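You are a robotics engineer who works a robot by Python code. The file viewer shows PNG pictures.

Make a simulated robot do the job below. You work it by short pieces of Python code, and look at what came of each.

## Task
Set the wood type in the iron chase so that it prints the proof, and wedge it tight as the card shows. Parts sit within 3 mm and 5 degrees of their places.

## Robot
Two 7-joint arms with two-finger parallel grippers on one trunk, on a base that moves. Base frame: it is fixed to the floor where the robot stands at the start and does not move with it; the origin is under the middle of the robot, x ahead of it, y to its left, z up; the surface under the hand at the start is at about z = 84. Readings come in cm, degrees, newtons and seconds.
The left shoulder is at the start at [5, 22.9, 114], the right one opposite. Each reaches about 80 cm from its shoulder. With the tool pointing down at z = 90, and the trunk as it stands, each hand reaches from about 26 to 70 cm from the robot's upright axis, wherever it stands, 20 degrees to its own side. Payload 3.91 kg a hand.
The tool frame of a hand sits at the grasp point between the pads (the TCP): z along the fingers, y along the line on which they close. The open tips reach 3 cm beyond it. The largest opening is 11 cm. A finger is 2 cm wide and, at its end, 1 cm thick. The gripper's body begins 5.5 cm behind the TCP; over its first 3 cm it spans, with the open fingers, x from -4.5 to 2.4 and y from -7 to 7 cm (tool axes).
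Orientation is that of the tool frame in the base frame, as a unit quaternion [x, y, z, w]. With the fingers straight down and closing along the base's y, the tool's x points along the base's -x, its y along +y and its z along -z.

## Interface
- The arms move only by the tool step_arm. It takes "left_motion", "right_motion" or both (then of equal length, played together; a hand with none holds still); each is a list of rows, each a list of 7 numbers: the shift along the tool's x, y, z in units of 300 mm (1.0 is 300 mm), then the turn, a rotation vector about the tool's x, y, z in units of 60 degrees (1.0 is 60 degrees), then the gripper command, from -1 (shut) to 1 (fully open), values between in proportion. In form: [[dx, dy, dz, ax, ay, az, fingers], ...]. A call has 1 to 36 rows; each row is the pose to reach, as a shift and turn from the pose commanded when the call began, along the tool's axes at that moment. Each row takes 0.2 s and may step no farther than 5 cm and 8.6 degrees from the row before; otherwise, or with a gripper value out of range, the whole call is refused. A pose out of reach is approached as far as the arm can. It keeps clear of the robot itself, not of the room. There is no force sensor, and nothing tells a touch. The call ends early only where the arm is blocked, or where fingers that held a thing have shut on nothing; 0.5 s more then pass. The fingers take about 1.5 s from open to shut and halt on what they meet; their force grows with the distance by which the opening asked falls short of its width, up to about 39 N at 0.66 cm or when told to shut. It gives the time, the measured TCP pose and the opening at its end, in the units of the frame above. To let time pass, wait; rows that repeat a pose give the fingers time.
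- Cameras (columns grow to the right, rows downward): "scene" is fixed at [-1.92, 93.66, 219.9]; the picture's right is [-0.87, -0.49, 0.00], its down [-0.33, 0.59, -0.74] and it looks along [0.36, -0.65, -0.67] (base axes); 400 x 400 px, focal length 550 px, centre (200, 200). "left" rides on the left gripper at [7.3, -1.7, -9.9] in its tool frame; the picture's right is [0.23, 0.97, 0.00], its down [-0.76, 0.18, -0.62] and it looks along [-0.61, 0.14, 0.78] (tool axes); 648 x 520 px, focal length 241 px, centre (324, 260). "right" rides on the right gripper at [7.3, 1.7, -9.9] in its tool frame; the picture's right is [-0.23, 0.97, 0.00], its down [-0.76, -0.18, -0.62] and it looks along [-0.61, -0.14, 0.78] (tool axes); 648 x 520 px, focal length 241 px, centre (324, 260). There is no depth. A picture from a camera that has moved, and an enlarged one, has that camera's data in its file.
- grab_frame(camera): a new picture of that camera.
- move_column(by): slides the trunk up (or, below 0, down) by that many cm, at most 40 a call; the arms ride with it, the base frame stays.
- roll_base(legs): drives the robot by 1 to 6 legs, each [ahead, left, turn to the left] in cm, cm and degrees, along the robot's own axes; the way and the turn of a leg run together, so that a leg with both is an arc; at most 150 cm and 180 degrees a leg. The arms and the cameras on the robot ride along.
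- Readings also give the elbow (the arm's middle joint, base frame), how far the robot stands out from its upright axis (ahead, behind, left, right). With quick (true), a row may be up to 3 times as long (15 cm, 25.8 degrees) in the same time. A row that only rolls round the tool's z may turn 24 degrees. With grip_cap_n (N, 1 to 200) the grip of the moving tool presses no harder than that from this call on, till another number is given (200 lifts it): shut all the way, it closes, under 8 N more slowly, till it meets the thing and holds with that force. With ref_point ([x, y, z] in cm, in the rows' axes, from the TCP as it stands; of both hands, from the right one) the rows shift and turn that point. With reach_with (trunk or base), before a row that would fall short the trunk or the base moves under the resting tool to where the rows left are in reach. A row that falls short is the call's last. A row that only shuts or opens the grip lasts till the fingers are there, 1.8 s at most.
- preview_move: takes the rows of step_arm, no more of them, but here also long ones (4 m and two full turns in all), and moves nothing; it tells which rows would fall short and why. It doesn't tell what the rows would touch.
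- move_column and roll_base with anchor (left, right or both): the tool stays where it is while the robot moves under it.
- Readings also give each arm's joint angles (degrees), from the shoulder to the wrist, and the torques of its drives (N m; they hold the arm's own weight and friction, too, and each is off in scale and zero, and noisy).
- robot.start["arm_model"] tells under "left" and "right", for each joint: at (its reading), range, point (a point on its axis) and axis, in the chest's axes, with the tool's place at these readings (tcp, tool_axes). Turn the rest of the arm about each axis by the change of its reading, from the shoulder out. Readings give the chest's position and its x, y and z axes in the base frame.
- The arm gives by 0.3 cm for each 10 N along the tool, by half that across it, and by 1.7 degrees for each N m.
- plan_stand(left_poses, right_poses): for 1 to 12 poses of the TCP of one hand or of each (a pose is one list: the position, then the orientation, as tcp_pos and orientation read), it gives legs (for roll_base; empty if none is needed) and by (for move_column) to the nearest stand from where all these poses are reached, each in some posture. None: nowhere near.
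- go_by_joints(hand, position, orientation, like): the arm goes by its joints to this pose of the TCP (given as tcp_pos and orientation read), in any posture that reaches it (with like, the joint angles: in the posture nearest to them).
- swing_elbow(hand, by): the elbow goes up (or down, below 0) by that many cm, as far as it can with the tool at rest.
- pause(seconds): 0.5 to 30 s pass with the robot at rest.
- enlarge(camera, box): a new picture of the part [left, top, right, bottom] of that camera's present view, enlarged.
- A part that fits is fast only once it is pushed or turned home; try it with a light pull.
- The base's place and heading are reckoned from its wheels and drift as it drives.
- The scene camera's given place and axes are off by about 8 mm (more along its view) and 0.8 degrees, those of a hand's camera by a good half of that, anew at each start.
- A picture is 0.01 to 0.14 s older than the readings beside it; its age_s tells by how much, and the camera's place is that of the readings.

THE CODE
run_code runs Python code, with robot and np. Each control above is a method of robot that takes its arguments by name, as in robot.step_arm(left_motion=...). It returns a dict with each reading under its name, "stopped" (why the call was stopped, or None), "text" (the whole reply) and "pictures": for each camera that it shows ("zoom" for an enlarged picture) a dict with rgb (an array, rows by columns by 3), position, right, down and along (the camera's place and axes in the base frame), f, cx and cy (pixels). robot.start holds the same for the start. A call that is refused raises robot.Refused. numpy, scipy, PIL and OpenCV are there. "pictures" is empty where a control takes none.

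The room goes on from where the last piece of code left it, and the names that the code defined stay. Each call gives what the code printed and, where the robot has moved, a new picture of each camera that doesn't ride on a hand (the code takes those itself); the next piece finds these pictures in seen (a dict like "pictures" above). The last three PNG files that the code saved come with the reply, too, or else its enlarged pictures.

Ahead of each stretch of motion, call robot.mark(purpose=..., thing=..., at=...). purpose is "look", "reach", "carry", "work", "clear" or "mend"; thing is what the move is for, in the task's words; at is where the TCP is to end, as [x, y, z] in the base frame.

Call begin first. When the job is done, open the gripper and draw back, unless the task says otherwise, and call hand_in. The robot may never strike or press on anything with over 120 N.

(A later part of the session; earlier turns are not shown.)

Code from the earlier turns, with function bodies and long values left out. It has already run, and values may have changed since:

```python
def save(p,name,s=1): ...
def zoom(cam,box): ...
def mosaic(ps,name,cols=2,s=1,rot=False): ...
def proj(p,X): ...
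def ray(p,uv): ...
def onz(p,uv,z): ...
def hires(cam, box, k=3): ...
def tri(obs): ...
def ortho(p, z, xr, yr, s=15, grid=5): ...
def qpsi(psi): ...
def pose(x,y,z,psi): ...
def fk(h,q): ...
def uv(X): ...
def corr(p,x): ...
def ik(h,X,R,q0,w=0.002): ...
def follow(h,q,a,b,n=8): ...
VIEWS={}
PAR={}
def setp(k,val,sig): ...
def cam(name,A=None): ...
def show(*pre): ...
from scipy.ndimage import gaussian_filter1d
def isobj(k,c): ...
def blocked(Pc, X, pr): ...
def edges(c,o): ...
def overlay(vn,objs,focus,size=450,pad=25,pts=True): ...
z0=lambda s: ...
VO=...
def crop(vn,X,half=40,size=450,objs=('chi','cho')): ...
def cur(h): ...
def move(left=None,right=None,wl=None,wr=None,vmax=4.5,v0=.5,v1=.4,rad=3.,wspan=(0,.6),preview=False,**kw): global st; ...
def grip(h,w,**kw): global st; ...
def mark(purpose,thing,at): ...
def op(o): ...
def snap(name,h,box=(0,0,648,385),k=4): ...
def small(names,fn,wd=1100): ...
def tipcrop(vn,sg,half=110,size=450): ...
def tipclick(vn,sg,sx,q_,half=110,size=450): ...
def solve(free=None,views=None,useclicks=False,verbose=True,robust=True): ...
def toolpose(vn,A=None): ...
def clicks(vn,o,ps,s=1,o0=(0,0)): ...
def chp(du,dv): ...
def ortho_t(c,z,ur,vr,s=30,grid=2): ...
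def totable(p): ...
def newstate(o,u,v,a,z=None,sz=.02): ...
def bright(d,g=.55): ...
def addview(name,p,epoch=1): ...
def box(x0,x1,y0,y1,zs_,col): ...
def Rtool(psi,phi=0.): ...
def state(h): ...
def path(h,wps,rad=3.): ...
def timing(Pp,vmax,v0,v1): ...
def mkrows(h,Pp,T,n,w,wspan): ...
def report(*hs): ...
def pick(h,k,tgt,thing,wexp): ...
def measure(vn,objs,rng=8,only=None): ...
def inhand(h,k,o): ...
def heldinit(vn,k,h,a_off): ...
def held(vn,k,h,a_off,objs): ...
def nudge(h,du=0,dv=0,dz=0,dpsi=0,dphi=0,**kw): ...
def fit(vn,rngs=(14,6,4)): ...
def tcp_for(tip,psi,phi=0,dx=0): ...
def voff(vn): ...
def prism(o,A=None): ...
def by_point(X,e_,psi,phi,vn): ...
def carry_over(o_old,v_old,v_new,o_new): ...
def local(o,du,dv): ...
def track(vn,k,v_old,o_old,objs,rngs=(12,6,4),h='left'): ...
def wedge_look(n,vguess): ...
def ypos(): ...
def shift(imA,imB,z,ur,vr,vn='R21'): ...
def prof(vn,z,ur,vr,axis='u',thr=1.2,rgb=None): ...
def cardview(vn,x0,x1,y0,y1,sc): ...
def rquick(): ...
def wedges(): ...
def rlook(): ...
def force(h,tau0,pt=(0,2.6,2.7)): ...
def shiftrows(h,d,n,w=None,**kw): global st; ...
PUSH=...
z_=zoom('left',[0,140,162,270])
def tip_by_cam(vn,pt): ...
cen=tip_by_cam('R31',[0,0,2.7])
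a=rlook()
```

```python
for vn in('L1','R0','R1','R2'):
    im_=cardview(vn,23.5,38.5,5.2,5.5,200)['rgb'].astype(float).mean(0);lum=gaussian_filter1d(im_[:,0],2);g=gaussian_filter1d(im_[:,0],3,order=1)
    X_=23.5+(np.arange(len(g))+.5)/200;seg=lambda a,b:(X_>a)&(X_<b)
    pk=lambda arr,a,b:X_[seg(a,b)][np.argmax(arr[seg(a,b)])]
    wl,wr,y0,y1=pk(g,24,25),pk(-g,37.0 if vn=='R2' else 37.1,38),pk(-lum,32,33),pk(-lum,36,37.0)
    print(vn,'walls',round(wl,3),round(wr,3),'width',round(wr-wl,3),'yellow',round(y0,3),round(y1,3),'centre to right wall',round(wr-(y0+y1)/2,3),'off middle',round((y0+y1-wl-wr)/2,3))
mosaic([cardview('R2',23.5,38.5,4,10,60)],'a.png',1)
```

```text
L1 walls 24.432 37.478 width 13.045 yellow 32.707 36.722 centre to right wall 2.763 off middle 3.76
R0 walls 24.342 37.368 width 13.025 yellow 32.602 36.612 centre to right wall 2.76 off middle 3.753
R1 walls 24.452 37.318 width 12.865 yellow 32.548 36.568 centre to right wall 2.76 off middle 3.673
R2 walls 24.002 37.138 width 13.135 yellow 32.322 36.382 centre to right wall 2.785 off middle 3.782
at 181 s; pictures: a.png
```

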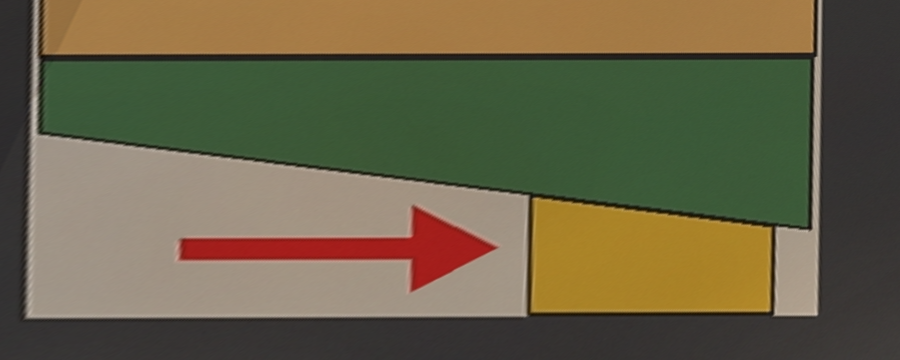

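```python
s=state('right');mark('clear','yellow wedge',[50,-23,101])
move(right=[[s[0],s[1],96,s[3]],[50,-23,101,20]],rad=3,wr=7,wspan=(.4,.9),v0=.3);report()
snap('R40','right');snap('L40','left')
fin=dict(T=(60.82,3.72),E=(60.82,.12),W=(60.82,-4.38),red=(57.85,-.8),X=(54.87,4.85),K=(54.87,1.66),N=(54.87,-2.89),I=(54.87,-6.17),green=(51.38,-.82),yellow=(49.02,-4.65))
for k,(a,b) in fin.items(): newstate(k+'@9',a,b,.24)
VO['R40']=['cho','chi','M@0','F@0'];fit('R40');VO['L40']=['cho','chi'];fit('L40')
print(prof('R40',88.06,(48.6,49.2),(-7,-2.2),'v',8),prof('L40',88.06,(48.6,49.2),(-7,-2.2),'v',8))
mosaic([bright(overlay('R40',['yellow@9','green@9','red@9'],['cho'],800,0,False),.85),bright(overlay('L40',[],['cho'],800,0,False),.85)],'a.png',2,rot=True)
SF=hires('scene',[130,130,335,310],5);save(SF,'b.png')
```

```text
left [ 50.15  18.31  98.56 -20.73  -0.42] roll -1.19 w 2.61 q [  93.   64.  -83.  135.  -82.   95. -128.] t 183.7 None
right [ 49.93 -22.97 100.84  20.22   0.01] roll -0.23 w 6.96 q [  86.   57.  -69.  134.  -80.  104. -122.] t 183.7 None
cost 4.4 prior 4.2 n 132 {'R40': 0.23}
cost 0.8 prior 2.3 n 19 {'L40': 0.1}
[(-2.636, 32), (-6.632, 25)] [(-2.698, 19), (-6.69, 28)]
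at 184 s; pictures: scene, a.png, b.png
```

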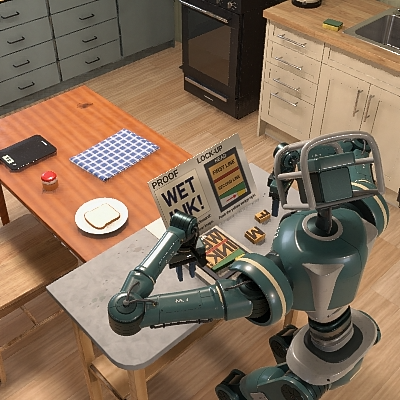

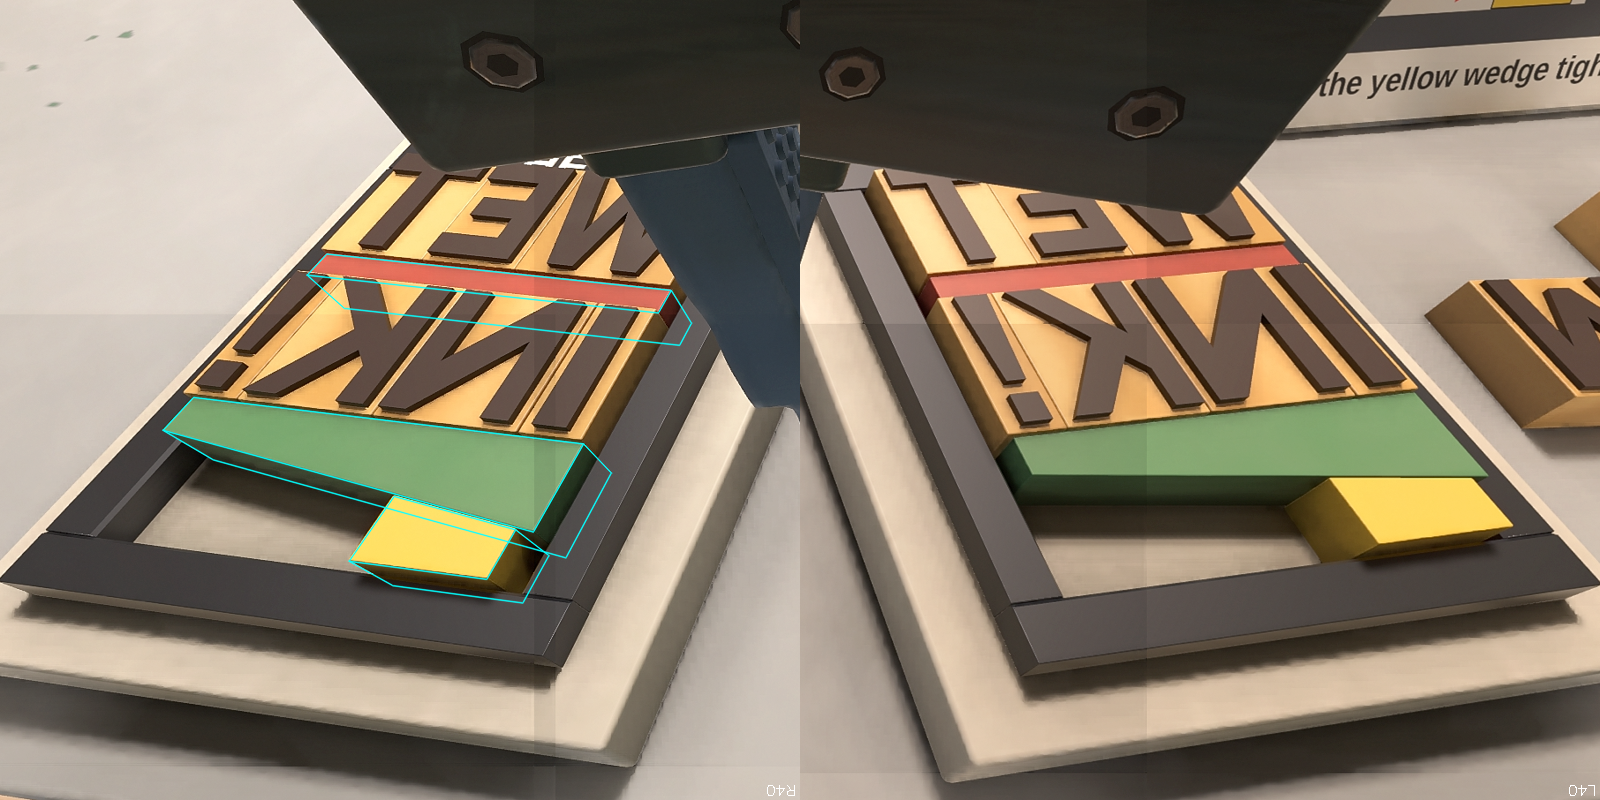

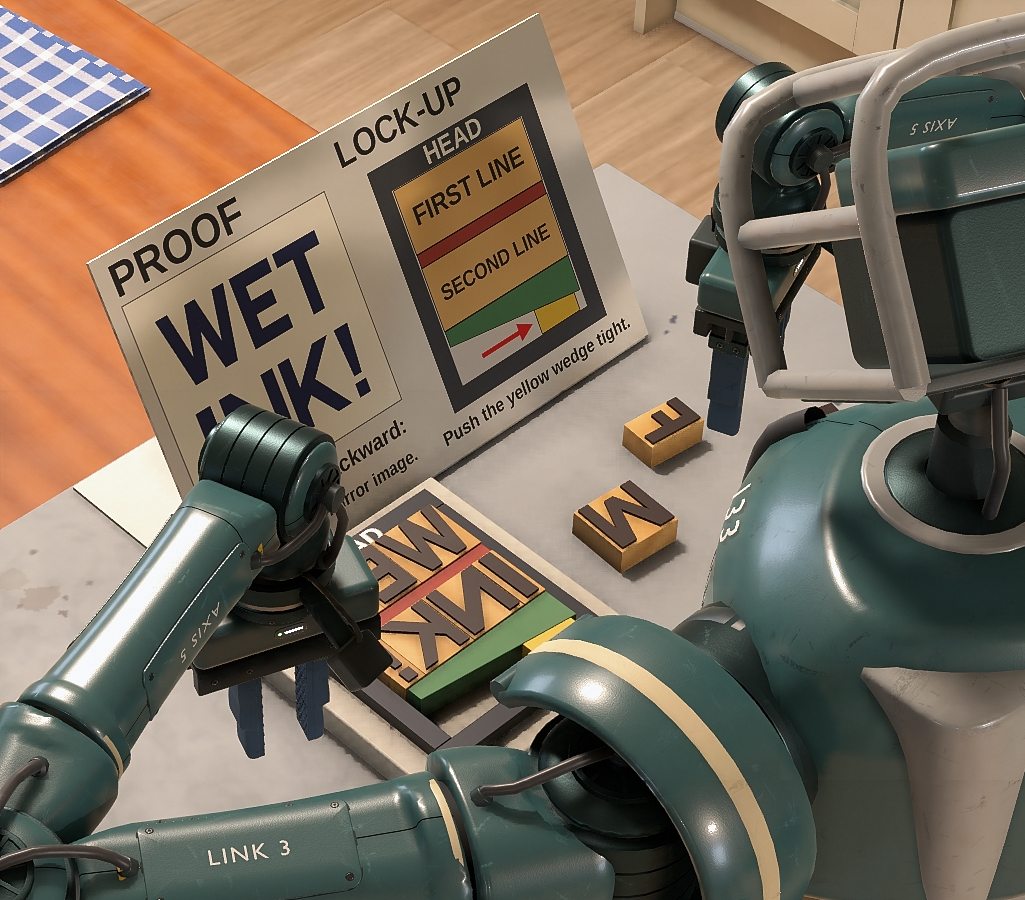

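```python
mark('clear','chase',state('left'))
st=robot.step_arm(left_motion=[[0,0,0,0,0,0,1]],right_motion=[[0,0,0,0,0,0,1]]);report()
```

```text
left [ 50.16  18.32  98.56 -20.62  -0.31] roll -1.23 w 10.97 q [  93.   64.  -83.  135.  -82.   95. -128.] t 185.0 None
right [ 49.93 -22.98 100.84  20.22   0.01] roll -0.23 w 10.96 q [  86.   57.  -69.  134.  -80.  104. -122.] t 185.0 None
at 185 s; pictures: scene
```

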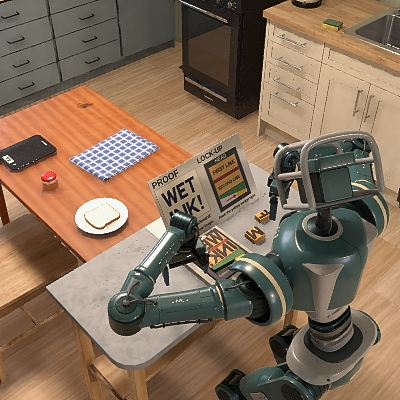

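Request:
hand_in()

```text
Handed in.
```

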